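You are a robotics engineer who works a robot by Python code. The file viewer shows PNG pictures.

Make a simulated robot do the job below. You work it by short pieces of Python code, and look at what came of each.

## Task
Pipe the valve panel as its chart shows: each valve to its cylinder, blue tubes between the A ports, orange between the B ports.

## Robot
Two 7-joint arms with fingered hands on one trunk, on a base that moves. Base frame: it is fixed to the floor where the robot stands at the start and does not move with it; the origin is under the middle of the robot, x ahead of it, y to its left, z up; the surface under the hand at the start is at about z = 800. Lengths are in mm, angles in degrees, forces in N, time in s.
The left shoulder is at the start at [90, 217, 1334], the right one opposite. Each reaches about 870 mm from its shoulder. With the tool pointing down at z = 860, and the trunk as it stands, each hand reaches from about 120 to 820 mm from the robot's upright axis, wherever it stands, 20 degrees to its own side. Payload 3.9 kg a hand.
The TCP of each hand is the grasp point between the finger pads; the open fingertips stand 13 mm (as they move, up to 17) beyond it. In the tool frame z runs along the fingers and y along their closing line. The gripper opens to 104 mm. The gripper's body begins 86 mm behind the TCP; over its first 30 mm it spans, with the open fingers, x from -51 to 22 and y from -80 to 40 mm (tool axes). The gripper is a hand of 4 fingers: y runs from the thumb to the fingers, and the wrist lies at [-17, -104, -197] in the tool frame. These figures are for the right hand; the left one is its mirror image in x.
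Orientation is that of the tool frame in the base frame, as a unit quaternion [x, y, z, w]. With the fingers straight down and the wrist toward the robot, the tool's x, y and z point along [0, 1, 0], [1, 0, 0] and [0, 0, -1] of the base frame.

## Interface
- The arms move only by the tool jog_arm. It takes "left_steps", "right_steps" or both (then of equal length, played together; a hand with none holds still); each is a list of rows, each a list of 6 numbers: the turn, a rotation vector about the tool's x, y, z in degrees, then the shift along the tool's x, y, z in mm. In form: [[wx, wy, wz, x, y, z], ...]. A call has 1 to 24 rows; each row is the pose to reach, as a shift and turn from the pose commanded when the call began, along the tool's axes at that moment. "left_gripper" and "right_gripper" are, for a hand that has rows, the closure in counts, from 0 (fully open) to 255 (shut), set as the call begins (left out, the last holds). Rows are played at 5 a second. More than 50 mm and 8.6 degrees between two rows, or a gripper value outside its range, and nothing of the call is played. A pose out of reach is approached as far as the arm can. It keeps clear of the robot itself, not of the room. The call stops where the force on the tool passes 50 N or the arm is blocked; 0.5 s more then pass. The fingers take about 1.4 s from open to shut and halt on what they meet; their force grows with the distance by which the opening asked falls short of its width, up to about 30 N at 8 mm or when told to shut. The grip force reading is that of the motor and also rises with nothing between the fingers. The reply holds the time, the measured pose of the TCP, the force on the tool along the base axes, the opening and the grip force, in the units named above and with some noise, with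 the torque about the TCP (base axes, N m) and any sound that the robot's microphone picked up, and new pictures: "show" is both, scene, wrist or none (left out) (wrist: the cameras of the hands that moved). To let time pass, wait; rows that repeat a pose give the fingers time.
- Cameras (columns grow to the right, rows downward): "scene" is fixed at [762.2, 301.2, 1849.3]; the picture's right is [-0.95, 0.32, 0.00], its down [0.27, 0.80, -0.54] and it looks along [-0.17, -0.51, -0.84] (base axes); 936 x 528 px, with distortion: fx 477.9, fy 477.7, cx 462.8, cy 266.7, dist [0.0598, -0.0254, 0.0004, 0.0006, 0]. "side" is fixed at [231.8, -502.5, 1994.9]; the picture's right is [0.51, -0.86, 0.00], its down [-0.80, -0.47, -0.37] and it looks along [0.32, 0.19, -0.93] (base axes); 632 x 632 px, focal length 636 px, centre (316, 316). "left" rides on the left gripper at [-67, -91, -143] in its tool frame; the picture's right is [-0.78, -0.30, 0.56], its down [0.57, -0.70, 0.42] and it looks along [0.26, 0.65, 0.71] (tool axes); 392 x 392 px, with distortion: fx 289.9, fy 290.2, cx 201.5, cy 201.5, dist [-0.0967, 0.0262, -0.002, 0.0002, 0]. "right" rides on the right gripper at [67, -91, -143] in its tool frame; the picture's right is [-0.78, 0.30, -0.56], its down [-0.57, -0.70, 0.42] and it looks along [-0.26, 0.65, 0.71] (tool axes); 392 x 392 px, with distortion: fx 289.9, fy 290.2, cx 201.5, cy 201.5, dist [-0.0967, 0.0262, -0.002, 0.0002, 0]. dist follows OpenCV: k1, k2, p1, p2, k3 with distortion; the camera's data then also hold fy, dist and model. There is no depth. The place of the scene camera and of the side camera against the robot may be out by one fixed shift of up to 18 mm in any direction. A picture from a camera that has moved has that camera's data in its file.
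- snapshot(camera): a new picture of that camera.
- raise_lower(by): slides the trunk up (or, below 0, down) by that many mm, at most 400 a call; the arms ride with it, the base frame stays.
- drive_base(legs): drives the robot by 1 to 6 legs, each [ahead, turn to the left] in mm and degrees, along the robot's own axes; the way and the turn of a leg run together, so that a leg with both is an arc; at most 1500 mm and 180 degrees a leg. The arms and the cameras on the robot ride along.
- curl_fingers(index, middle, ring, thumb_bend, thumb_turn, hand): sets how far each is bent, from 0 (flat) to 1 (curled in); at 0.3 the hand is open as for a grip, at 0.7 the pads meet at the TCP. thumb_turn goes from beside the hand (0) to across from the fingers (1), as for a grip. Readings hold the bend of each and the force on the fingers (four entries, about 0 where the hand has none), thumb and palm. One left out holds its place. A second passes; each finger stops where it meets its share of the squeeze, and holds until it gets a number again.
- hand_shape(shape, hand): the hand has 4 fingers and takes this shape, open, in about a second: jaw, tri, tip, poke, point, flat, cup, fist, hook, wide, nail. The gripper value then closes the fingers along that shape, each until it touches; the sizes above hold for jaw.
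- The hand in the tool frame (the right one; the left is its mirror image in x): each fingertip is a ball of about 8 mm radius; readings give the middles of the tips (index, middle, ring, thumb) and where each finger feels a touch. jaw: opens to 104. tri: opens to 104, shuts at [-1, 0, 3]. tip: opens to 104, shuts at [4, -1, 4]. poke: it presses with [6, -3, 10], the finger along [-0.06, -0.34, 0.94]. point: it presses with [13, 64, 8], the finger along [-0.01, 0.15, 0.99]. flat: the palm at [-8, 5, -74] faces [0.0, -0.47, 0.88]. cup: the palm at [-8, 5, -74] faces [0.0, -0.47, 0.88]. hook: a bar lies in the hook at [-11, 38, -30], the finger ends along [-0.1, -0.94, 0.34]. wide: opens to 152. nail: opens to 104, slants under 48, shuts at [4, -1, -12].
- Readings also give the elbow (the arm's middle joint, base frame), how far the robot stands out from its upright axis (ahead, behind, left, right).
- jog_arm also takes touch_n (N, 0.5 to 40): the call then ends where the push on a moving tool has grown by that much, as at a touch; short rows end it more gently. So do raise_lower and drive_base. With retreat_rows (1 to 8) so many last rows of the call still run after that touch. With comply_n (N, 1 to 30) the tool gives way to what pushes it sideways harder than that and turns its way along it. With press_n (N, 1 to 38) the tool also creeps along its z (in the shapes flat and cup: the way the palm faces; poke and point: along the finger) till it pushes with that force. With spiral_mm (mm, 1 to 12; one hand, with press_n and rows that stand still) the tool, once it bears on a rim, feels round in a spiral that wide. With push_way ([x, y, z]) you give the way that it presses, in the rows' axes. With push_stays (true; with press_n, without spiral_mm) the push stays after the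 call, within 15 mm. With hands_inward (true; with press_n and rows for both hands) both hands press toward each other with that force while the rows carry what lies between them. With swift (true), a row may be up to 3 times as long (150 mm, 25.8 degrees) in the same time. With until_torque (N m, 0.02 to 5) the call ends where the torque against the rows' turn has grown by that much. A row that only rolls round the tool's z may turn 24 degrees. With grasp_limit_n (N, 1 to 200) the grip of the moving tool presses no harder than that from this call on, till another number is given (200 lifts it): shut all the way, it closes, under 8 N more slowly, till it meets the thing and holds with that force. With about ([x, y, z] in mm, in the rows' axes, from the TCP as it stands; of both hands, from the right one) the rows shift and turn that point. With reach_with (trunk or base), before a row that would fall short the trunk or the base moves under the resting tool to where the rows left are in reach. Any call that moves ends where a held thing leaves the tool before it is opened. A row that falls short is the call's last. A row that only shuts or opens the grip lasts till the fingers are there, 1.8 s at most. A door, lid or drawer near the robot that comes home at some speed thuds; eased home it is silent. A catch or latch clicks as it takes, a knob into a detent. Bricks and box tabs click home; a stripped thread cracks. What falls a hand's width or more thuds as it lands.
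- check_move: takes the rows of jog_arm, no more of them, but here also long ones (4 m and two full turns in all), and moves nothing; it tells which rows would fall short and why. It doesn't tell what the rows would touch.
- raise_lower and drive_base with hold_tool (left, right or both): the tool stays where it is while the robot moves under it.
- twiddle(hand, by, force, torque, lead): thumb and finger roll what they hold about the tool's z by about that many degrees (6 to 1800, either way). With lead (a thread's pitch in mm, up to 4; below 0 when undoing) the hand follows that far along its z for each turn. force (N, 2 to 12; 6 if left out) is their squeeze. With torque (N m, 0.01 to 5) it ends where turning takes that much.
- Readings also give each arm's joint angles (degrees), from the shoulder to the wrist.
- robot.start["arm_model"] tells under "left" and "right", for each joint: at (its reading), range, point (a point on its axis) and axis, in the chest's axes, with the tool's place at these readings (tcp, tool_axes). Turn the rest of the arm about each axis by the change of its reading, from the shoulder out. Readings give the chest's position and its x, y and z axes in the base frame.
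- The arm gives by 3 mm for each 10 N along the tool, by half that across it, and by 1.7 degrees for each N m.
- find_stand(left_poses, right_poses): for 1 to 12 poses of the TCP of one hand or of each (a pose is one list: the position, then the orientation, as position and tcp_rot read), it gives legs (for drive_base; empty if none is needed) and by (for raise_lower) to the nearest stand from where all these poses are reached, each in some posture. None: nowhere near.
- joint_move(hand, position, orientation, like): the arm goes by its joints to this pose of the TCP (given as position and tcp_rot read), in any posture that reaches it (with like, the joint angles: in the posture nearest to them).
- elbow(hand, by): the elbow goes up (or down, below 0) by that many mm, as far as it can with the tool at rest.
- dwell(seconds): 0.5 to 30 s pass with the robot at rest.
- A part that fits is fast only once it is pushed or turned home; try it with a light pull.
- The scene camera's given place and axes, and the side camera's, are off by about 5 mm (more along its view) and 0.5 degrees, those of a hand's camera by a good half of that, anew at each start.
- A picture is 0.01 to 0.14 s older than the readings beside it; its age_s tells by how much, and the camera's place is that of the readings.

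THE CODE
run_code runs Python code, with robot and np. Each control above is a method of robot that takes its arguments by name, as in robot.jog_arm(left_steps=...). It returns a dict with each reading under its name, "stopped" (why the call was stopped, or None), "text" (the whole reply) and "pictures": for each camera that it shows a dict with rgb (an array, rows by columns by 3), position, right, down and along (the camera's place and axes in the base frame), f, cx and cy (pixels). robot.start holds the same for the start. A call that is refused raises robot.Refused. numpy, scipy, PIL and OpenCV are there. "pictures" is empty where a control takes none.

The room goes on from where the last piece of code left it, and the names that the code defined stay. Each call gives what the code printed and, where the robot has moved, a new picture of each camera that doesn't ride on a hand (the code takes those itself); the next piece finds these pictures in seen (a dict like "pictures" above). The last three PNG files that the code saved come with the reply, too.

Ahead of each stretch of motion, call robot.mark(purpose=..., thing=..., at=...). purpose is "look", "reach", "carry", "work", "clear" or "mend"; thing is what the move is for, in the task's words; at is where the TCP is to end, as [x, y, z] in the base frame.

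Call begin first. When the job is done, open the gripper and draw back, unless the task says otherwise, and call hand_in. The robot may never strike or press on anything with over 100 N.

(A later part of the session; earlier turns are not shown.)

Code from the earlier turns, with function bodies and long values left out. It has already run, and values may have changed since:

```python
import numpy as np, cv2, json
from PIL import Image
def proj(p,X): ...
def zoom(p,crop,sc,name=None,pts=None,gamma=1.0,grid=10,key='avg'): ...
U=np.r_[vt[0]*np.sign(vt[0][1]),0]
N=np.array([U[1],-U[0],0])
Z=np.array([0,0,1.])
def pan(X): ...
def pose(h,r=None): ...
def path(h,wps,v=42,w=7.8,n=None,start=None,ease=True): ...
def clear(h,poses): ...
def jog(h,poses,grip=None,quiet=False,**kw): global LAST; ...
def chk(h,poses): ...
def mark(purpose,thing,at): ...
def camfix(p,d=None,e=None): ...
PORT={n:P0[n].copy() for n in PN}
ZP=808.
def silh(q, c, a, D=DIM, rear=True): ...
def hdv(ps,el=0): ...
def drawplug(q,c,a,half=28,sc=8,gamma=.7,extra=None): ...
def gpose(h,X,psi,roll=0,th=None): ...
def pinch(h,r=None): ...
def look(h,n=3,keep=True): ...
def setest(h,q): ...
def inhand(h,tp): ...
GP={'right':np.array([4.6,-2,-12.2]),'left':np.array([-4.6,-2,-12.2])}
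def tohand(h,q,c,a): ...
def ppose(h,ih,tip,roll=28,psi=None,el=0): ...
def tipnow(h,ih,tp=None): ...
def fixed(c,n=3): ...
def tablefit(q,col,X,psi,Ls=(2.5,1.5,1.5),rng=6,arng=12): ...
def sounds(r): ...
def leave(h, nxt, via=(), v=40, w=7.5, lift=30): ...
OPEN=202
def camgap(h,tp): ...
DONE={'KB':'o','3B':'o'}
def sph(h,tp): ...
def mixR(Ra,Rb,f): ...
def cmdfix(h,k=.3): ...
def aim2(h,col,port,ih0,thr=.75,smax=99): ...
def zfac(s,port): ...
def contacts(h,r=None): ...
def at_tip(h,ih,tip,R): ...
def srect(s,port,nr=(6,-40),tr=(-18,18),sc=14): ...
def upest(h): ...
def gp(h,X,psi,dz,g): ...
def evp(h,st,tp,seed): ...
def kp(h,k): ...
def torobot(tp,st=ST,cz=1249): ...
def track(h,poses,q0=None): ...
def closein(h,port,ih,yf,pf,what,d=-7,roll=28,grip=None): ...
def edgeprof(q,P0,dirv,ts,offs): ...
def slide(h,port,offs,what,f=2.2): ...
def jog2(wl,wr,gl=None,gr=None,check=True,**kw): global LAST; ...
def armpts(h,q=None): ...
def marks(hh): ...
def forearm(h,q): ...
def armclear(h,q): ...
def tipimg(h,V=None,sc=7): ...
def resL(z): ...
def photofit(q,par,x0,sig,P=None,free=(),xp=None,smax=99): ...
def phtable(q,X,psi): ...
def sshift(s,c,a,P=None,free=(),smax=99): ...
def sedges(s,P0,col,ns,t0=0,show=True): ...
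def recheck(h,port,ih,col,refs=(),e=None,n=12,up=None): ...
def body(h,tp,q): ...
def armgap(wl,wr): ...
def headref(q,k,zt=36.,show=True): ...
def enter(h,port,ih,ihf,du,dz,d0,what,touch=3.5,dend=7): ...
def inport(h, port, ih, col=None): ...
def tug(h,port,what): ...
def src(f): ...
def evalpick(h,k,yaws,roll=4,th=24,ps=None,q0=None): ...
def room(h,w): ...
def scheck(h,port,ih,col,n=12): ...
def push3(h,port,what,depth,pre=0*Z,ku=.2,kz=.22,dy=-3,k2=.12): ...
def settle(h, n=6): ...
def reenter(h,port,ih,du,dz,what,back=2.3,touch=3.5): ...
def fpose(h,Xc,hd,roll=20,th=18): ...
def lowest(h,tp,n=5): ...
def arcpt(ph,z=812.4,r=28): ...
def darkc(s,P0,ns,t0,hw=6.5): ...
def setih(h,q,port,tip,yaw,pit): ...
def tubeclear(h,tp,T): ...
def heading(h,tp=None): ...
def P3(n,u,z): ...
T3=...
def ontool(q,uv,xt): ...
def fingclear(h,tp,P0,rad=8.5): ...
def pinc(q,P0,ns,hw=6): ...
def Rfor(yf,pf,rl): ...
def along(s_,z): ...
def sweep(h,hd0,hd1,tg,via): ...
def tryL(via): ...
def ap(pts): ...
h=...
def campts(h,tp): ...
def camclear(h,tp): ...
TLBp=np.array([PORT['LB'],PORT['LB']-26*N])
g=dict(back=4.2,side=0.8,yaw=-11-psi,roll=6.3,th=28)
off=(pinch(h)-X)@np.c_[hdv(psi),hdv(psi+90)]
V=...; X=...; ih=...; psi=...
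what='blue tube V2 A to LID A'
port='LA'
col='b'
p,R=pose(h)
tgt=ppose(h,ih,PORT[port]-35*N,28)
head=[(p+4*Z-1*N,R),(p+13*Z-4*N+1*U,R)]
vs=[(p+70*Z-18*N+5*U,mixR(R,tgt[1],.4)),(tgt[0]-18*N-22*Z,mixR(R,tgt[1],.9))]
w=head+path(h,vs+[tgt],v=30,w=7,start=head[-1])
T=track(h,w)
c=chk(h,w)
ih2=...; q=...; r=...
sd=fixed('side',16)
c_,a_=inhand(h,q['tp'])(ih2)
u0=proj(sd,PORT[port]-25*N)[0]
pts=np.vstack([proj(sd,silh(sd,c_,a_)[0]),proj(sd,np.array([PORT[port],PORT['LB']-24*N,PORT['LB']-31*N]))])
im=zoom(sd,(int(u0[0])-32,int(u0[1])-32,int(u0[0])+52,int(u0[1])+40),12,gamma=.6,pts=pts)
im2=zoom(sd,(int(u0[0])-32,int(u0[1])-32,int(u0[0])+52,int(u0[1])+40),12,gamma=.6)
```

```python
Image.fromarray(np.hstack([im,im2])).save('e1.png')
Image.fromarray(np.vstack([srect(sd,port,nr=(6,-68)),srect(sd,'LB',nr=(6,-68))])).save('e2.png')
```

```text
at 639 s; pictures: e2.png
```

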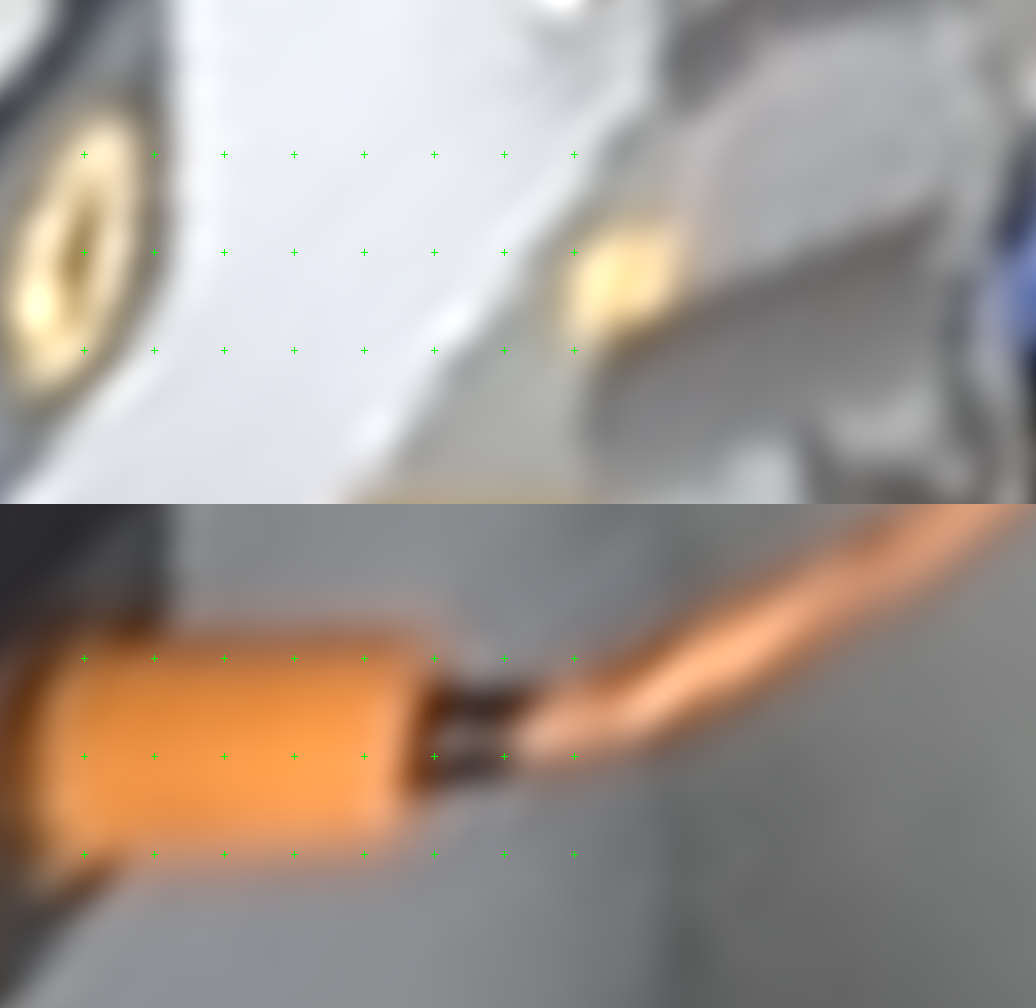

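```python
ih3=setih(h,q,port,(-36.2,3.15,0.1),4.3,-0.3); print(ih3.round(2))
ihf=closein(h,port,ih3,ih3[3]-2,ih3[4],what)
x,rel_,qc=recheck(h,port,ih3,col)
t_,a_=tipnow(h,ih3); print('by hand pose',(pan(t_)-pan(PORT[port]))[0].round(2),np.degrees([a_@U,a_@Z]).round(1))
sd=fixed('side',16); Image.fromarray(srect(sd,port,nr=(6,-50))).save('e3.png')
```

```text
[ 3.7  -1.89 -0.46 -1.08 -0.86]
  at home ('cam n max', np.float64(18.4), 'z', np.float64(1146.0), np.float64(1176.0), 'u', np.float64(342.0)) ('table', (np.float64(155.6), 0, 1), 'panel', (np.float64(4.2), 0, 5))
t=640.4 stop=None left pos=[739.7  36.9 961.7] pan=[-32.2 331.8 961.7] F=[0.2, -0.9, 0.7] T=[0.01, -0.01, -0.03] w=6.7 gf=16.2 ff=[13.1, 0.0, 0.1, 0.1, 12.3, 0.0]
   tips [-8.2, 7.9, -11.1] [-0.2, -13.7, -13.6] q [70.6, 98.0, -72.6, 110.4, -94.3, 78.2, -26.1] chest z 1154.9
   extra {'left_touch': [[-7.6, 3.0, -7.8], None, None, [-1.9, -7.8, -9.2]], "left joints allow a turn about the tool's z of": [100.0, -210.0]}
   [array([ 3.5,  5.6, -3.1]), array([ 0. , -6.1, -3.5])]
  in hand [ 3.83 -2.93 -0.46  2.47 -2.24] 2.2 tip [-6.16 -2.79 -1.38] axis [ 4.2 -3.3] contacts up -3.3
   head LA edges 12.2 -14.73 centre -1.26
   edges [-9.12  4.65] centre -2.24 width 13.8 levels [130.  13. 133.]
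  du -1.23 scene pin [(-2.8, 58), (-2.8, 72), (-2.7, 70), (-2.5, 55)] expected pin -1.22 body -2.12 upper edge -8.84 zf -0.3
by hand pose [-6.25 -2.85 -0.74] [ 1.7 -0.4]
at 640 s; pictures: scene, side, a.png, e3.png
```

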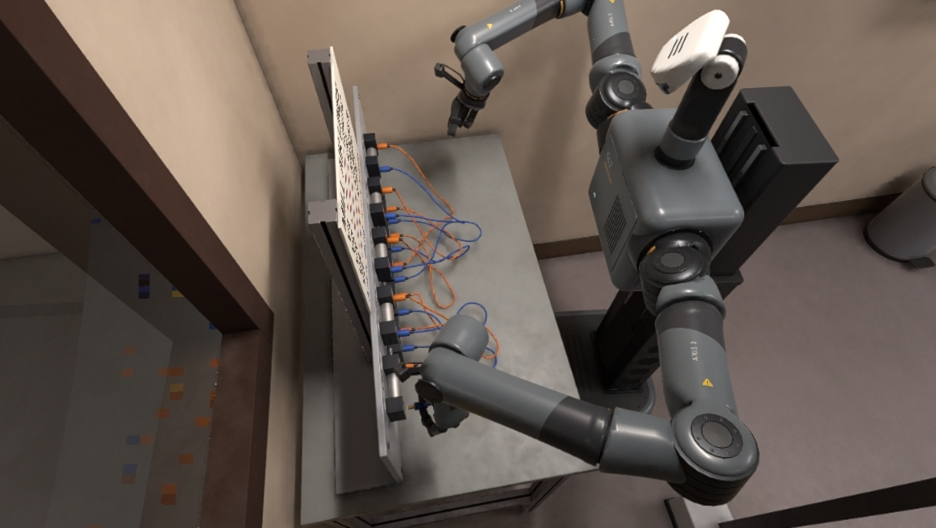

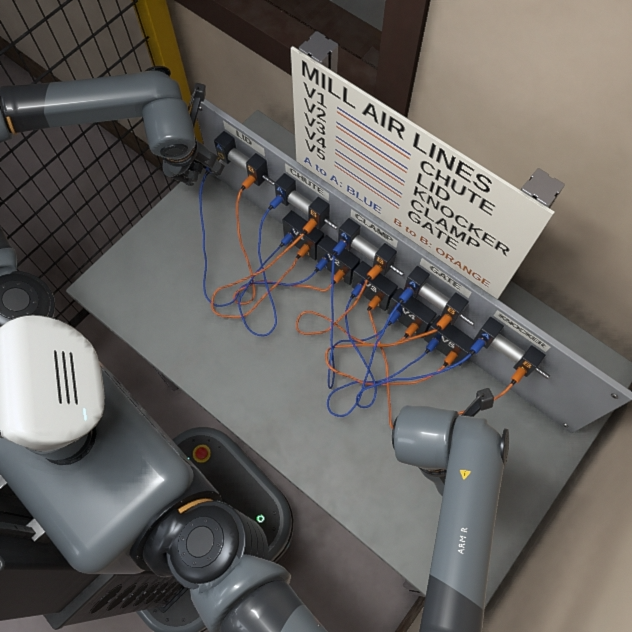

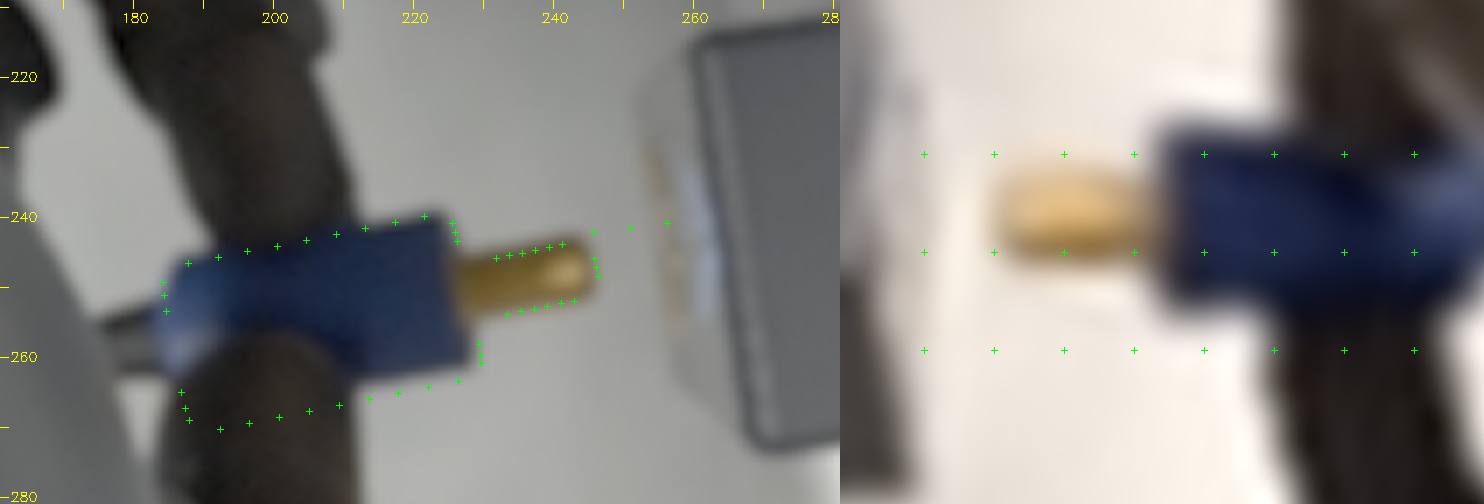

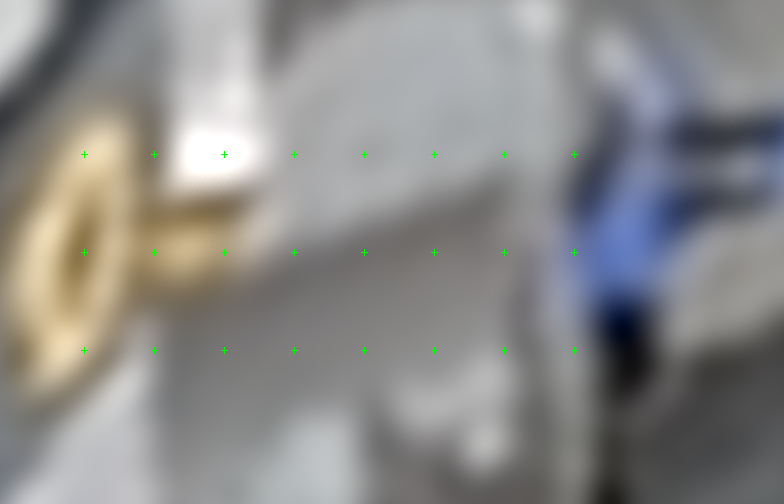

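```python
ih5=setih(h,qc,port,(-6.2,-2.85,1.9),2.3,9.3); print(ih5.round(2))
ihf=ih5.copy(); ihf[3]=ih5[3]-0.5; ihf[4]=ih5[4]-1.5
Rf=ppose(h,ihf,PORT[port],28)[1]; pe=ppose(h,ihf,PORT[port]+10.7*N,28)
print(camgap(h,pe),clear(h,[pe]),camclear(h,pe),tubeclear(h,pe,TLBp))
t=track(h,path(h,[pe]))[-1]; print(armclear(h,t[5:]),t[3:5])
P_,rad_=sph(h,pe); Xp=pan(P_); lo=np.array([0,326.5,960]); hi=np.array([27,353.5,1011]); d_=np.linalg.norm(np.maximum(0,np.maximum(lo-Xp,Xp-hi)),axis=1)-rad_; print('to LA head',np.argsort(d_)[:3],np.sort(d_)[:3].round(1))
```

```text
[ 4.04 -1.55 -1.57 -5.19  7.91]
('cam n max', np.float64(44.5), 'z', np.float64(1142.0), np.float64(1174.0), 'u', np.float64(341.0)) ('table', (np.float64(158.3), 0, 1), 'panel', (np.float64(0.7), 0, 5)) {'heads': 127, 'plate': 87, 'LBplug': 176, 'LBtube': 192, 'c': [31, 341, 1158]} [(5, 47.9), (4, 56.5), (6, 69.2)]
(114, 'plate') [28.59040465  0.        ]
to LA head [4 5 0] [ 5.8  8.5 10.7]
at 640 s; pictures: none, as the robot has not moved
```

```python
p,R=pose(h); t0,_=tipnow(h,ih5); t1=PORT[port]-5.6*N-1.28*U
w=[at_tip(h,ih5,t0+f*(t1-t0),mixR(R,Rf,f)) for f in (.3,.7,1,1)]
mark('carry',what,pe[0]); r=jog(h,w)
x,rel_,qc=recheck(h,port,ih5,col)
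t_,a_=tipnow(h,ih5); print('by hand pose',(pan(t_)-pan(PORT[port]))[0].round(2),np.degrees([a_@U,a_@Z]).round(1))
sd=fixed('side',16); Image.fromarray(srect(sd,port,nr=(6,-50))).save('e4.png')
```

```text
t=641.7 stop=None left pos=[739.3  39.8 966. ] pan=[-33.  334.6 966. ] F=[0.1, 0.2, -0.9] T=[0.0, -0.04, -0.01] w=6.5 gf=16.2 ff=[13.7, 0.0, 0.1, 0.0, 12.4, 0.1]
   tips [-8.2, 7.9, -11.1] [-0.2, -13.7, -13.6] q [71.8, 93.8, -72.5, 103.4, -89.7, 86.1, -32.5] chest z 1154.9
   extra {'left_touch': [[-7.0, 3.2, -8.2], None, None, [-2.0, -9.0, -9.8]], "left joints allow a turn about the tool's z of": [100.0, -210.0]}
  in hand [ 4.01 -2.37 -1.56  0.84  2.77] 5.0 tip [-4.63 -0.35 -0.93] axis [ 4.  -6.4] contacts up -2.9
   head LA edges 12.79 -14.31 centre -0.76
   edges [-9.77  6.11] centre -1.83 width 15.9 levels [ 23.  24. 131.]
  du 0.71 scene pin [(-0.2, 36), (0.2, 36), (0.7, 23), (1.2, 10)] expected pin 0.53 body -0.5 upper edge -7.21 zf -0.3
by hand pose [-4.5  -0.76  1.56] [1.1 0.9]
at 642 s; pictures: scene, side, a.png, e4.png
```

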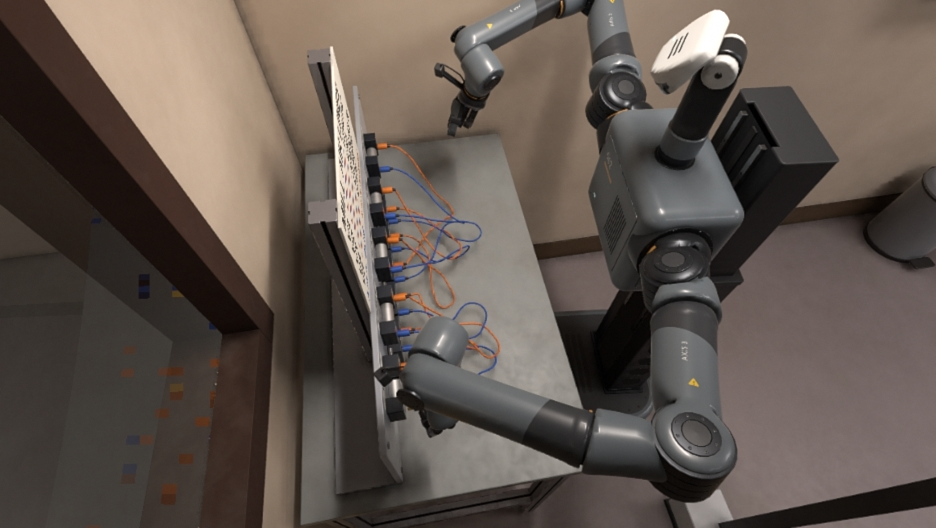

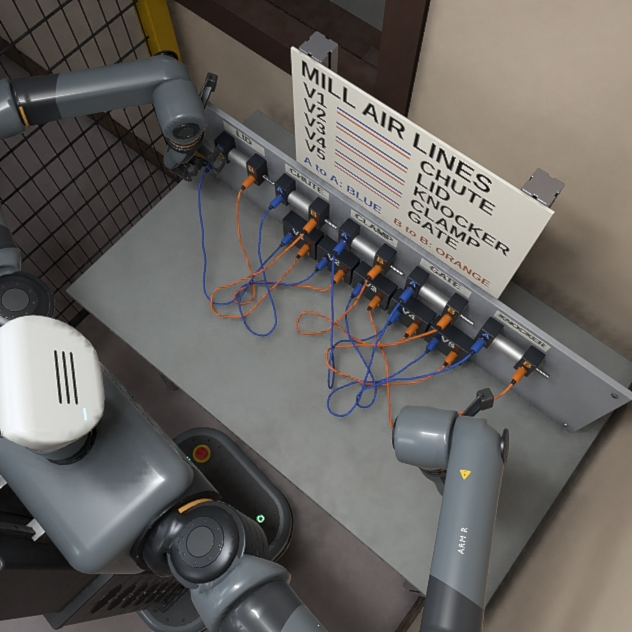

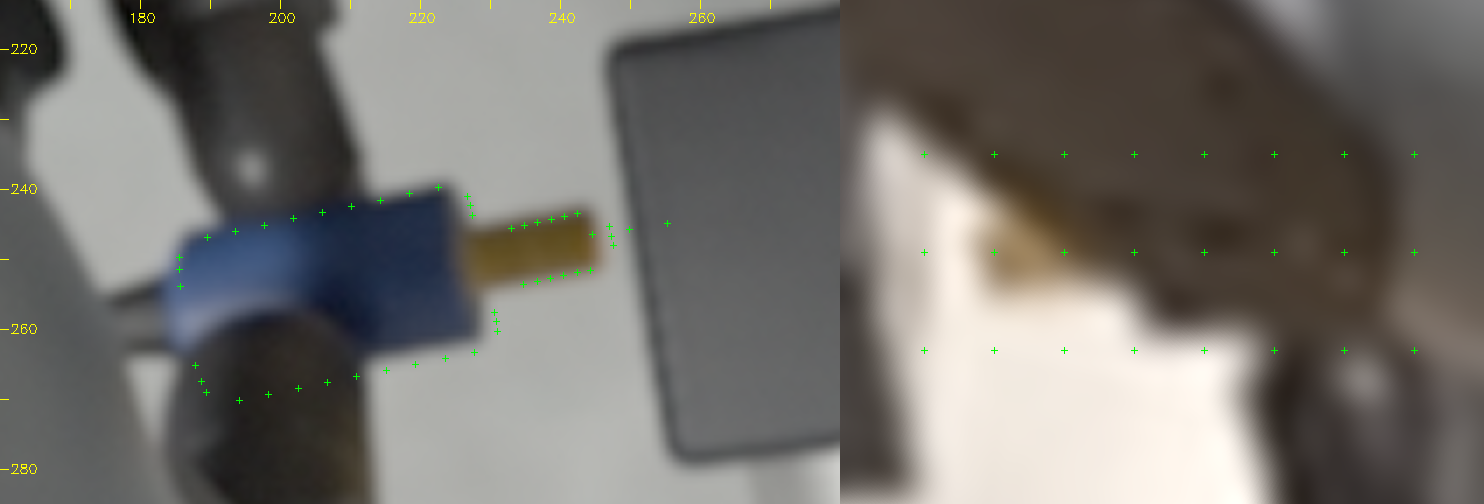

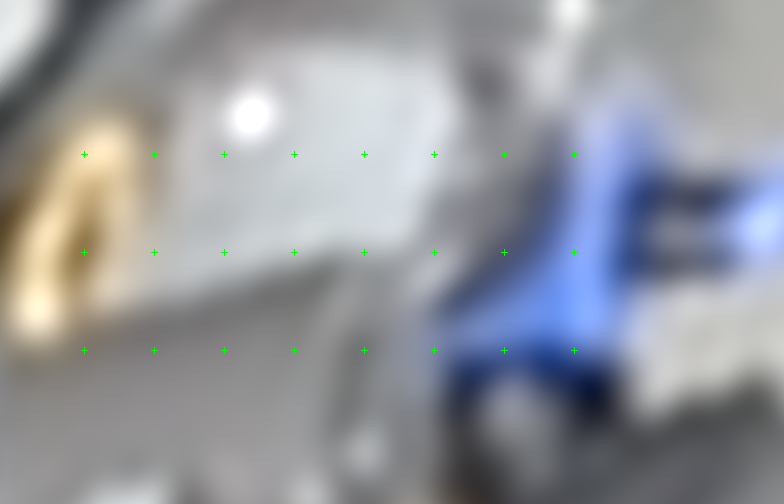

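```python
r=enter(h,port,ih5,ihf,0.2,1.6,-5.4,what)
x2,rel2,qc=inport(h,port,ih5,col); headref(qc,port)
sd=fixed('side',16); Image.fromarray(srect(sd,port,nr=(6,-50))).save('e5.png')
```

```text
t=643.5 stop=stopped in row 7 (left hand): the force on the tool changed by as much as was asked; the commanded pose now lies on the row's line, as far along as the tool got left pos=[744.2  39.2 963.1] pan=[-28.1 334.7 963.1] F=[-0.7, 0.6, 0.2] T=[0.0, -0.01, 0.0] w=6.4 gf=15.8 ff=[13.6, 0.0, 0.0, 0.1, 12.4, 0.0]
   tips [-8.2, 7.9, -11.1] [-0.2, -13.7, -13.6] q [73.5, 93.0, -75.0, 102.3, -89.7, 85.3, -32.7] chest z 1156.9
   extra {'left_touch': [[-6.6, 3.1, -7.7], None, None, [-2.3, -8.6, -7.6]], "left joints allow a turn about the tool's z of": [100.0, -210.0], 'stopped in row 7 (left hand)': "the force on the tool changed by as much as was asked; the commanded pose now lies on the row's line, as far along as the tool got"}
   F n,u,z [-0.8  0.5  0.2] moment about tip n,u,z [  6.   6. -19.] []
   [array([ 2.6,  5.5, -3.6]), array([ 1.2, -6.8, -4.7])]
  in hand [ 3.4 -2.9 -1.6  0.4 10.4] 4.8 tip [-0.3 -0.1 -0.4] axis [7.1 0.6] 34.7
   edges [-6.34  6.83] centre 0.24 width 13.2 levels [ 20.  23. 129.]
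   upper edge if in line -6.7
   head LA edges 12.2 -14.9 centre -1.35
at 643 s; pictures: scene, side, a.png, e5.png
```

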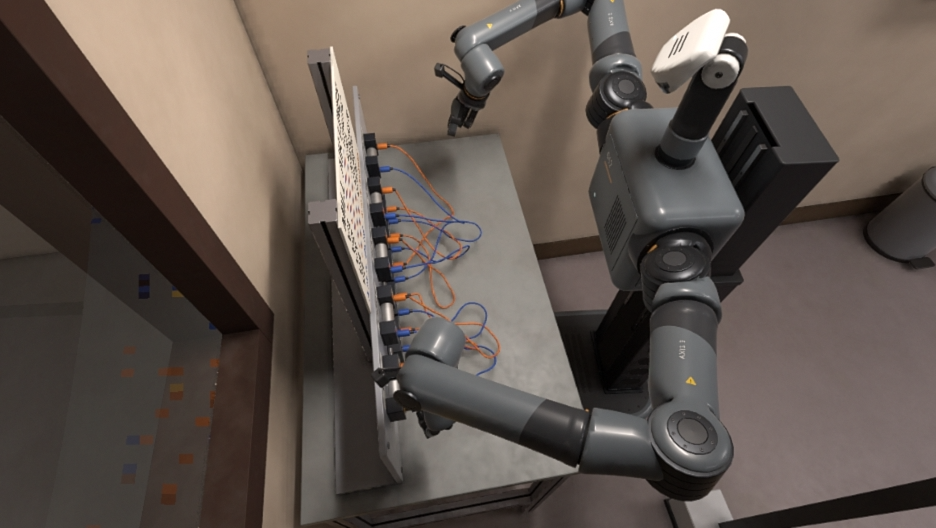

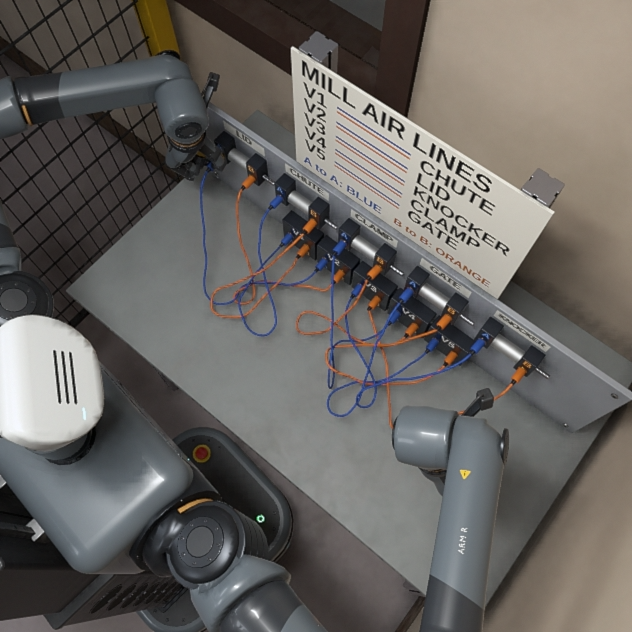

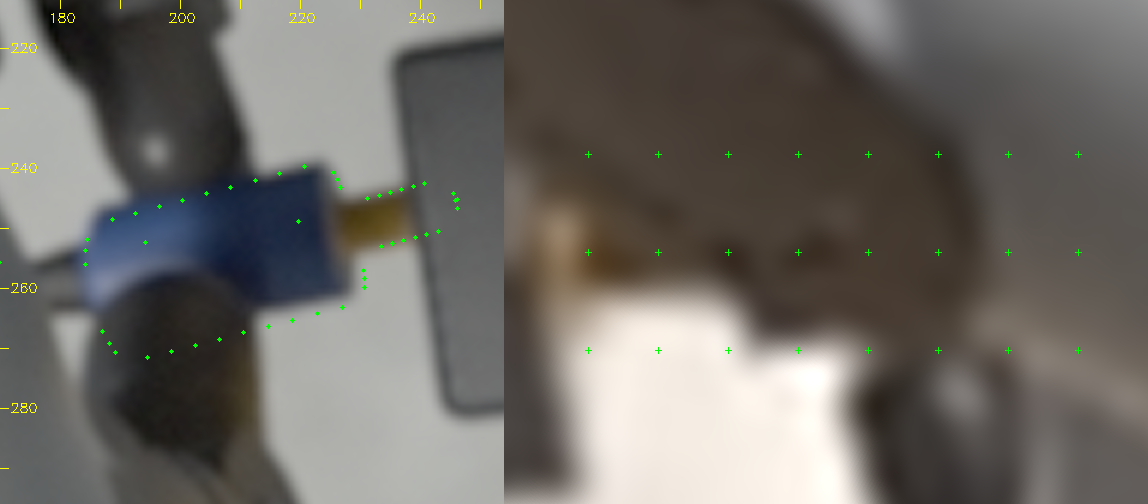

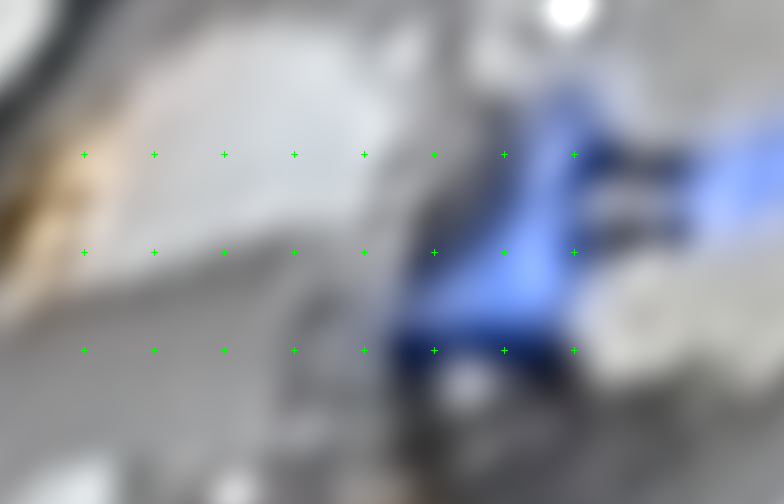

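```python
r=reenter(h,port,ih5,0.35,-1.6,what,touch=1)
x2,rel2,qc=inport(h,port,ih5,col); headref(qc,port)
sd=fixed('side',16); Image.fromarray(srect(sd,port,nr=(6,-50))).save('e6.png')
```

```text
t=645.8 stop=stopped in row 9 (left hand): the force on the tool changed by as much as was asked; the commanded pose now lies on the row's line, as far along as the tool got left pos=[747.4  37.4 963.9] pan=[-24.6 333.4 963.9] F=[0.1, -0.1, 0.4] T=[0.02, 0.01, -0.01] w=5.7 gf=15.0 ff=[13.9, 0.0, 0.0, 0.0, 13.4, 0.0]
   tips [-8.2, 7.9, -11.1] [-1.1, -14.4, -12.9] q [73.7, 92.4, -74.7, 101.7, -89.8, 85.7, -32.7] chest z 1156.9
   extra {'left_touch': [[-5.9, 2.8, -7.9], None, None, [-2.5, -9.3, -9.2]], "left joints allow a turn about the tool's z of": [100.0, -210.0], 'stopped in row 9 (left hand)': "the force on the tool changed by as much as was asked; the commanded pose now lies on the row's line, as far along as the tool got"}
   F n,u,z [ 0.1 -0.1  0.4] moment about tip n,u,z [15. 23. -7.] []
   [array([ 2. ,  5.1, -3.7]), array([ 0.9, -7.5, -3.1])]
  in hand [ 4.1 -1.3 -1.6 -2.1  5.9] 4.6 tip [ 3.3 -1.9 -1.2] axis [ 2.6 -2.3] 38.0
   edges [-7.2   4.85] centre -1.17 width 12.0 levels [ 26.  26. 123.]
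   upper edge if in line -6.7
   head LA edges 12.01 -14.82 centre -1.4
at 646 s; pictures: scene, side, a.png, e6.png
```

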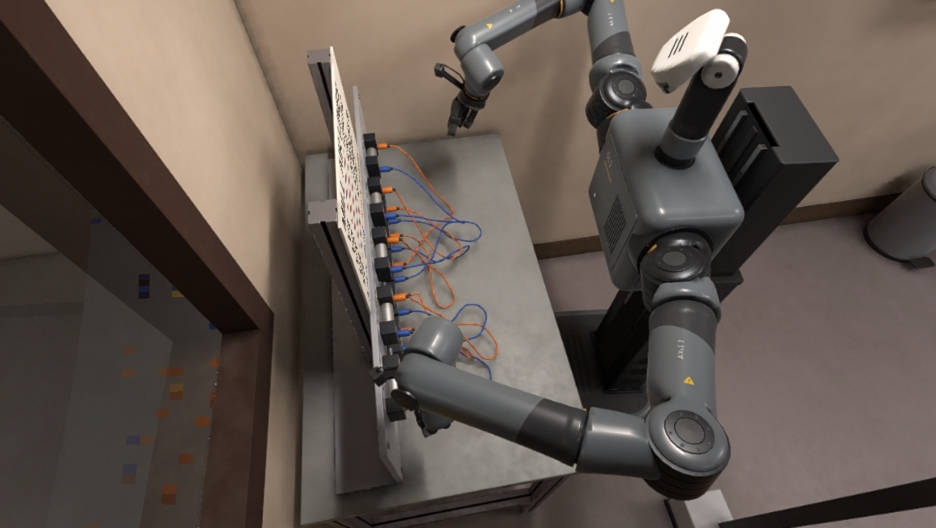

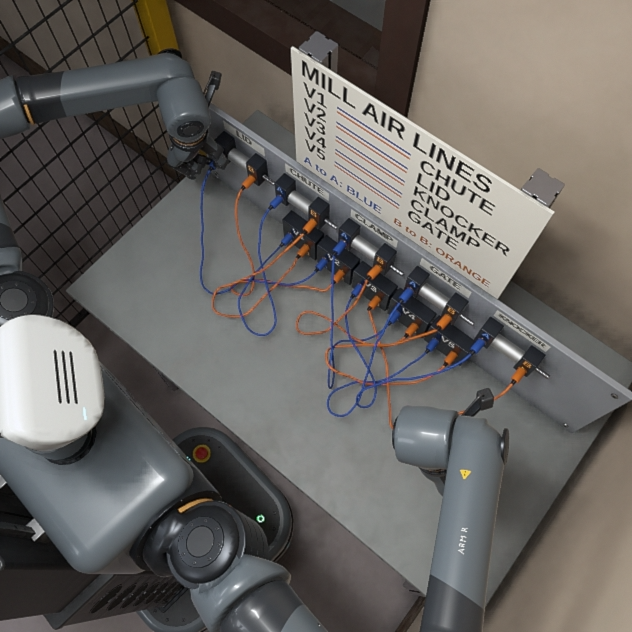

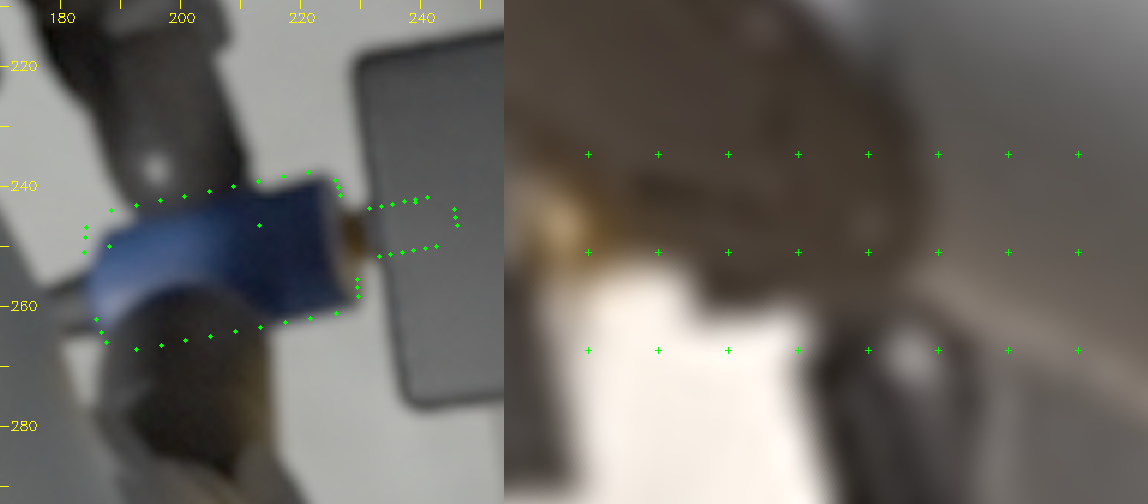

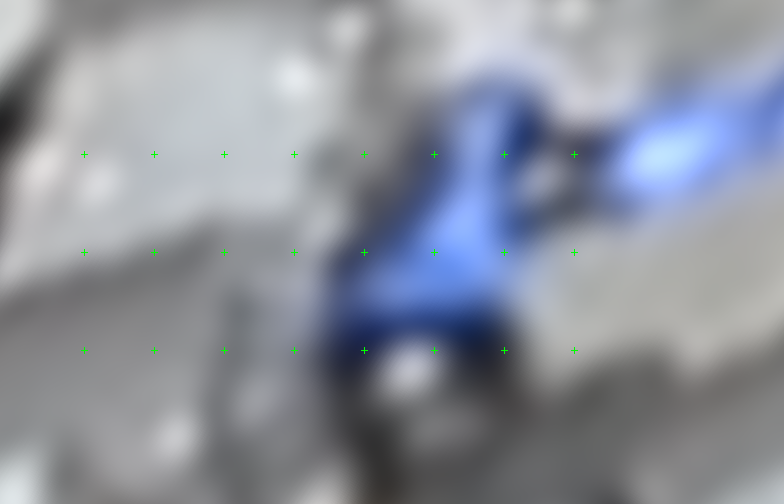

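```python
r=push3(h,port,what,3.3,pre=2.3*U+1.6*Z,ku=.14,kz=.2,dy=-1.5,k2=.08)
print(sounds(r))
x2,rel2,qc=inport(h,port,ih5,col)
sd=fixed('side',16); Image.fromarray(srect(sd,port,nr=(6,-50))).save('e7.png')
```

```text
t 647.5 None [-20.7 335.9 966.5] [27.2, 0.0, 0.0, 0.0, 26.8, 0.0] 2.4
   F n,u,z [-7.5 -1.  -1.5] moment about tip n,u,z [ -9.   5. -17.] []
   [array([ 0.9,  3.8, -3.8]), array([ 1.2, -6.7, -4.7])] 42.2
  t 649.1 None [-15.  335.5 966.5] [28.6, 0.0, 0.0, 0.1, 28.2, 0.1] 2.4
   F n,u,z [-14.8  -0.5  -3. ] moment about tip n,u,z [  12.  -13. -117.] ['heard: snap']
   [array([-0.1,  4.2, -3.9]), array([ 0.2, -7. , -6.2])] 48.3
['heard: snap']
  in hand [ 4.3 -3.7 -1.6 -1.8  9.4] 1.0 tip [13.   1.   3.6] axis [6.5 0.2] 48.5
   edges [-5.5   5.97] centre 0.23 width 11.5 levels [ 38.  27. 108.]
   upper edge if in line -6.7
at 649 s; pictures: scene, side, a.png, e7.png
```

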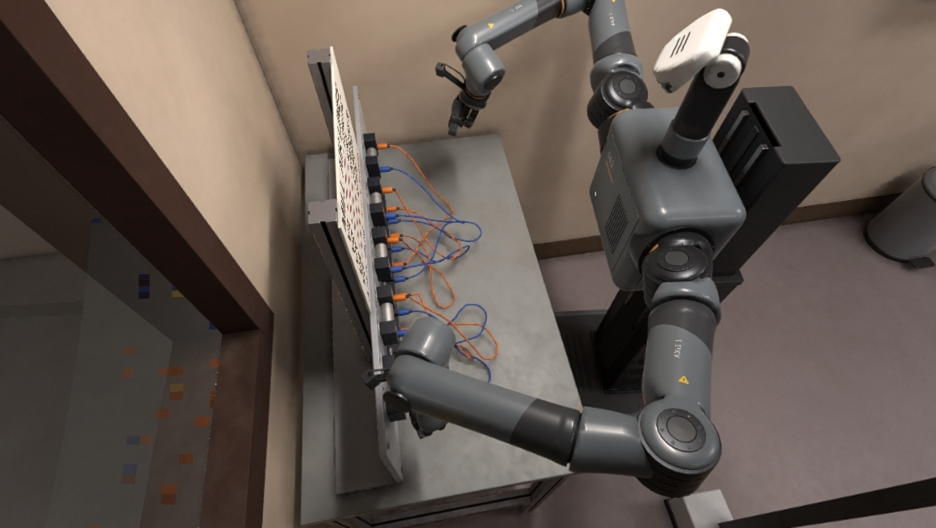

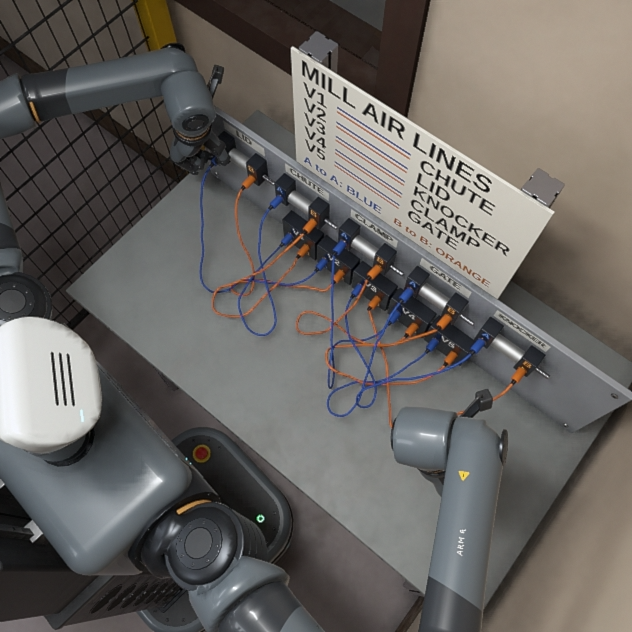

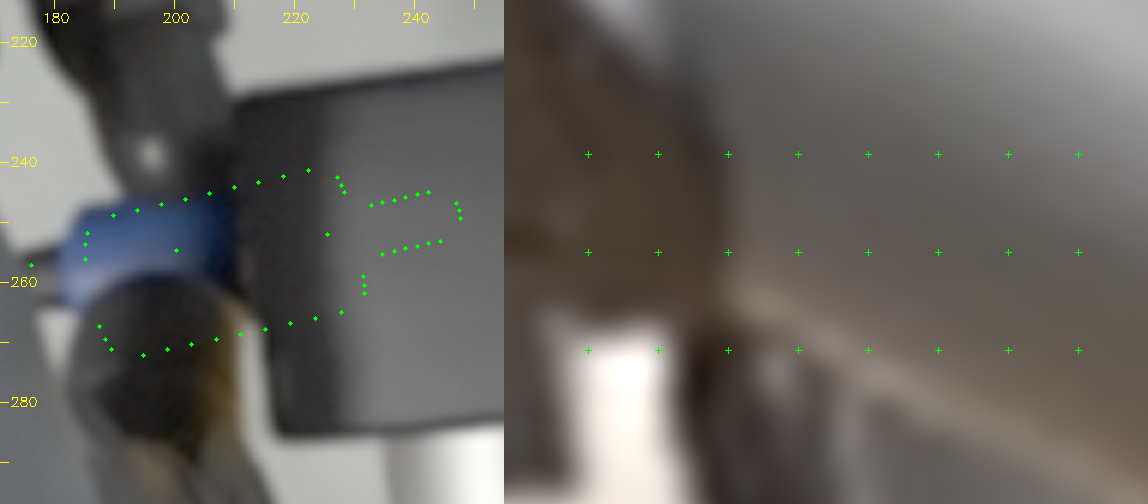

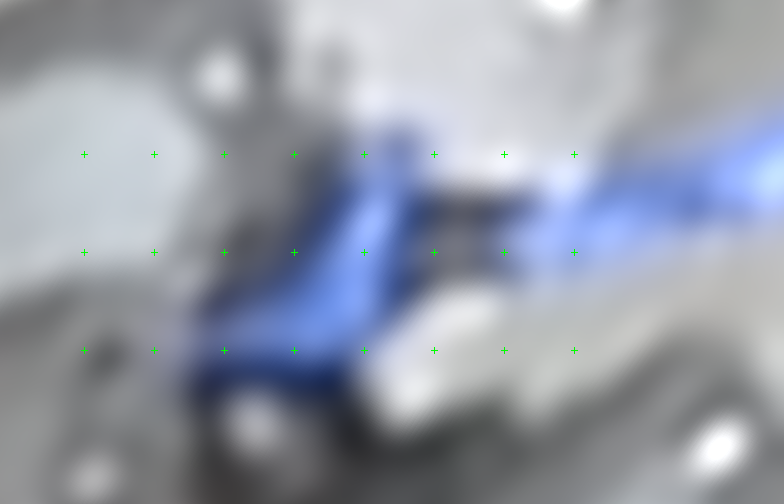

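```python
F=tug(h,port,'the plug in LID A')
print(pan(pose(h)[0]).round(1))
sd=fixed('side',16); Image.fromarray(srect(sd,port,nr=(6,-50))).save('e8.png')
if F[0]>2: DONE['LA']='b'
print(len(DONE))
```

```text
pull [ 4.1 -0.2 -1.7] [] [array([ 1. ,  4.7, -3.9]), array([ 1.9, -7.7, -4.6])]
[[-17.  335.4 966.8]]
20
at 650 s; pictures: scene, side, e8.png
```

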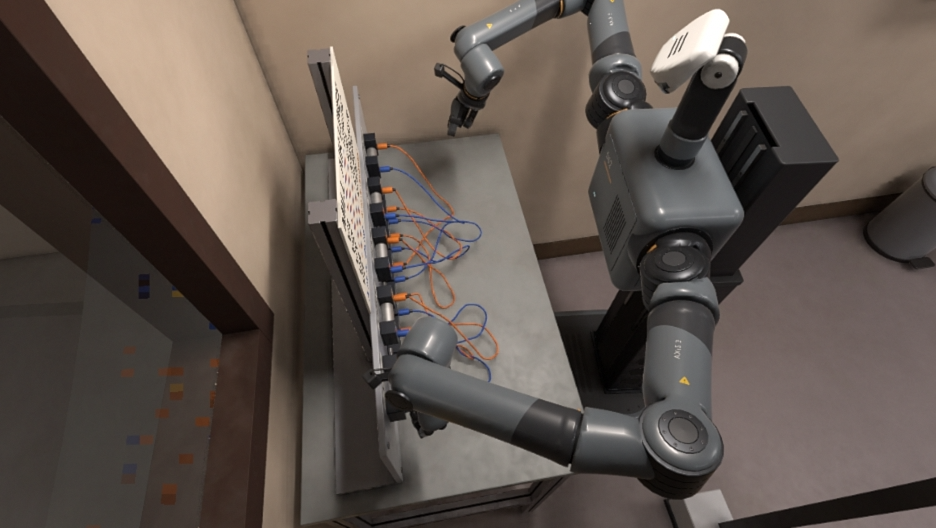

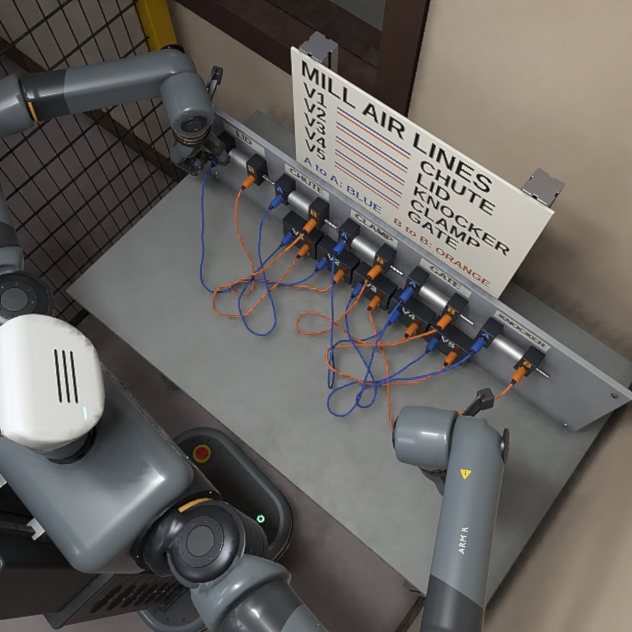

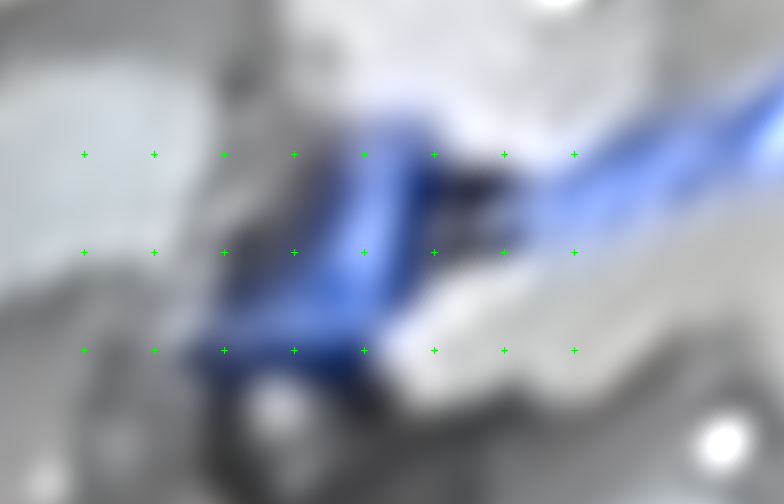

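```python
TLA=np.array([P3(-31,340,975),P3(-70,333,955),P3(-130,300,890),P3(-200,240,825)])
parkL=gpose(h,P3(-150,455,1000),-22,14,24)
w=leave(h,[parkL],via=[gpose(h,P3(-80,375,1015),-14,24,22)],v=34)
T=track(h,w); print(len(w),T[:,3].round().astype(int).tolist(),T[:,4].max().round(1)); print('arm',[armclear(h,t[5:]) for t in T]); print('hand',[int(clear(h,[x_])[3][0]) for x_ in w])
print('LA',[int(tubeclear(h,x_,TLA)[0][1]) for x_ in w]); print([pan(x_[0]+x_[1]@GP[h])[0].round().tolist() for x_ in w]); c=chk(h,w)
```

```text
11 [28, 28, 28, 26, 28, 29, 23, 19, 16, 14, 12] 0.0
arm [(112, 'chart'), (113, 'chart'), (119, 'chart'), (130, 'chart'), (149, 'chart'), (146, 'fence'), (145, 'fence'), (147, 'fence'), (154, 'fence'), (160, 'fence'), (164, 'fence')]
hand [0, 0, 7, 19, 36, 64, 89, 113, 136, 153, 161]
LA [6, 8, 12, 24, 34, 52, 68, 86, 107, 122, 129]
[[-15.0, 340.0, 979.0], [-16.0, 341.0, 980.0], [-21.0, 344.0, 988.0], [-30.0, 351.0, 1004.0], [-46.0, 357.0, 1009.0], [-71.0, 369.0, 1014.0], [-94.0, 386.0, 1015.0], [-115.0, 405.0, 1013.0], [-133.0, 427.0, 1009.0], [-145.0, 445.0, 1003.0], [-150.0, 455.0, 1000.0]]
check: every row is in reach
left fingertips at the last pose, as now bent (base frame): [[645.0, 184.0, 999.0], [612.0, 192.0, 1036.0], [592.0, 194.0, 1036.0], [634.0, 166.0, 1002.0]] ('table', (np.float64(160.8), 0, 1), 'panel', (np.float64(-0.7), 0, 5))
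at 650 s; pictures: scene, side
```

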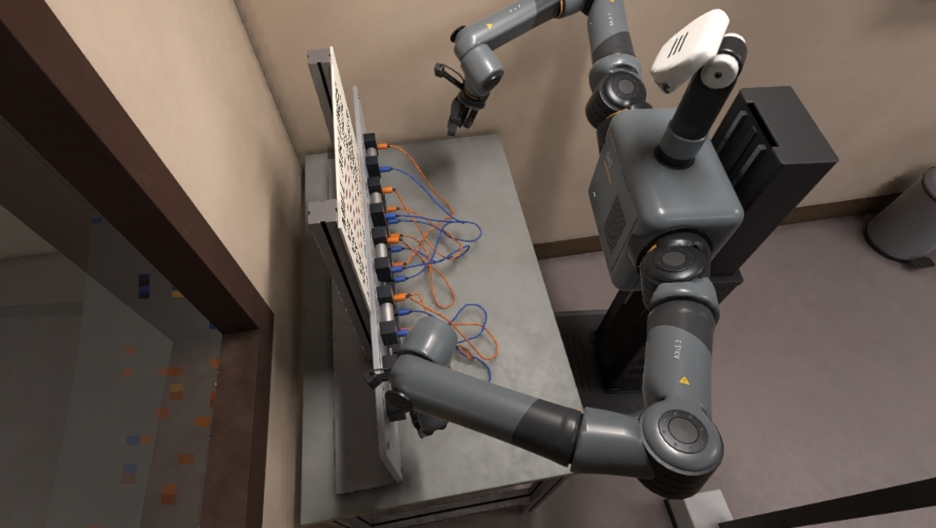

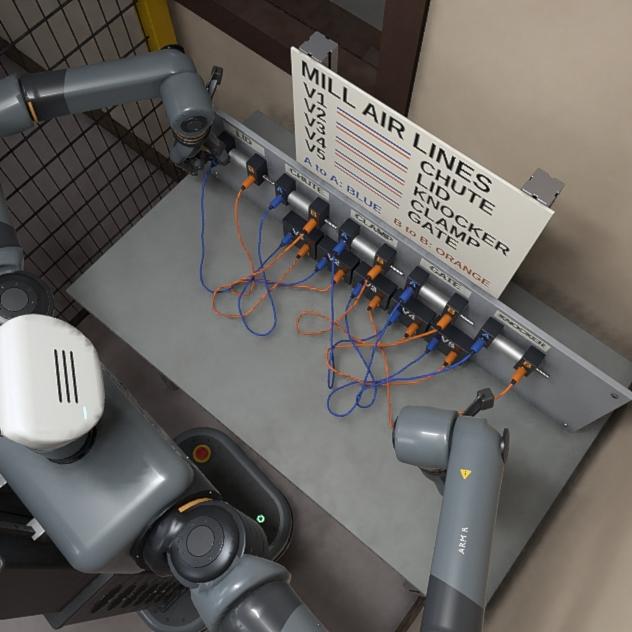

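```python
cmdfix(h); mark('clear','hands clear of the valve panel',parkL[0])
r=jog(h,w[:6],grip=OPEN)
wl=path('left',[w[7],parkL],v=26); wr=[pose('right')]
r=jog2(wl,wr,gl=0,gr=0)
FX={c:fixed(c,12) for c in ('side','scene')}
Image.fromarray(zoom(FX['side'],(170,90,590,450),3,gamma=.8,grid=0)).save('f1.png')
Image.fromarray(zoom(FX['scene'],(340,110,540,440),4,gamma=.8,grid=0)).save('f2.png')
```

```text
t=652.3 stop=None left pos=[ 705.2   76.9 1001.9] pan=[ -72.4  366.  1001.9] F=[0.4, 0.6, 0.8] T=[0.01, -0.03, -0.03] w=21.5 gf=0.1 ff=[0.1, 0.1, 0.0, 0.1, 0.0, 0.0]
   tips [-10.1, 16.5, -12.5] [0.6, -20.0, -12.7] q [72.7, 108.4, -71.4, 115.1, -89.6, 82.5, -40.1] chest z 1157.6
   extra {"left joints allow a turn about the tool's z of": [90.0, -240.0]}
check every row is in reach ('table', (np.float64(186.1), 5, 0), 'panel', (np.float64(78.2), 0, 4)) ('table', (np.float64(198.0), 0, 0), 'panel', (np.float64(178.3), 0, 5))
t=654.6 stop=None left pos=[642.5 171.2 986.5] pan=[-148.7  449.7  986.5] F=[-1.0, 0.1, 0.0] T=[0.01, 0.04, -0.03] w=101.9 gf=0.0 ff=[0.0, 0.1, 0.0, 0.0, 0.0, 0.1]
   tips [-11.2, 56.9, 3.6] [-0.5, -60.1, 0.8] q [70.1, 134.6, -78.9, 130.2, -96.8, 66.9, -56.4] chest z 1157.7
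   extra {"left joints allow a turn about the tool's z of": [30.0, -250.0], "right joints allow a turn about the tool's z of": [250.0, -90.0]}
t=654.6 stop=None right pos=[ 484.3 -593.6 1001.1] pan=[-188.6 -330.3 1001.1] F=[1.5, -0.1, -0.9] T=[0.02, -0.01, 0.01] w=102.6 gf=0.1 ff=[0.1, 0.0, 0.0, 0.0, 0.0, 0.0]
   tips [12.0, 58.3, 3.3] [-0.4, -59.7, 0.6] q [95.5, 114.1, -93.0, 127.9, -96.2, 83.4, -34.4] chest z 1157.7
   extra {"left joints allow a turn about the tool's z of": [30.0, -250.0], "right joints allow a turn about the tool's z of": [250.0, -90.0]}
at 655 s; pictures: scene, side, f1.png, f2.png
```

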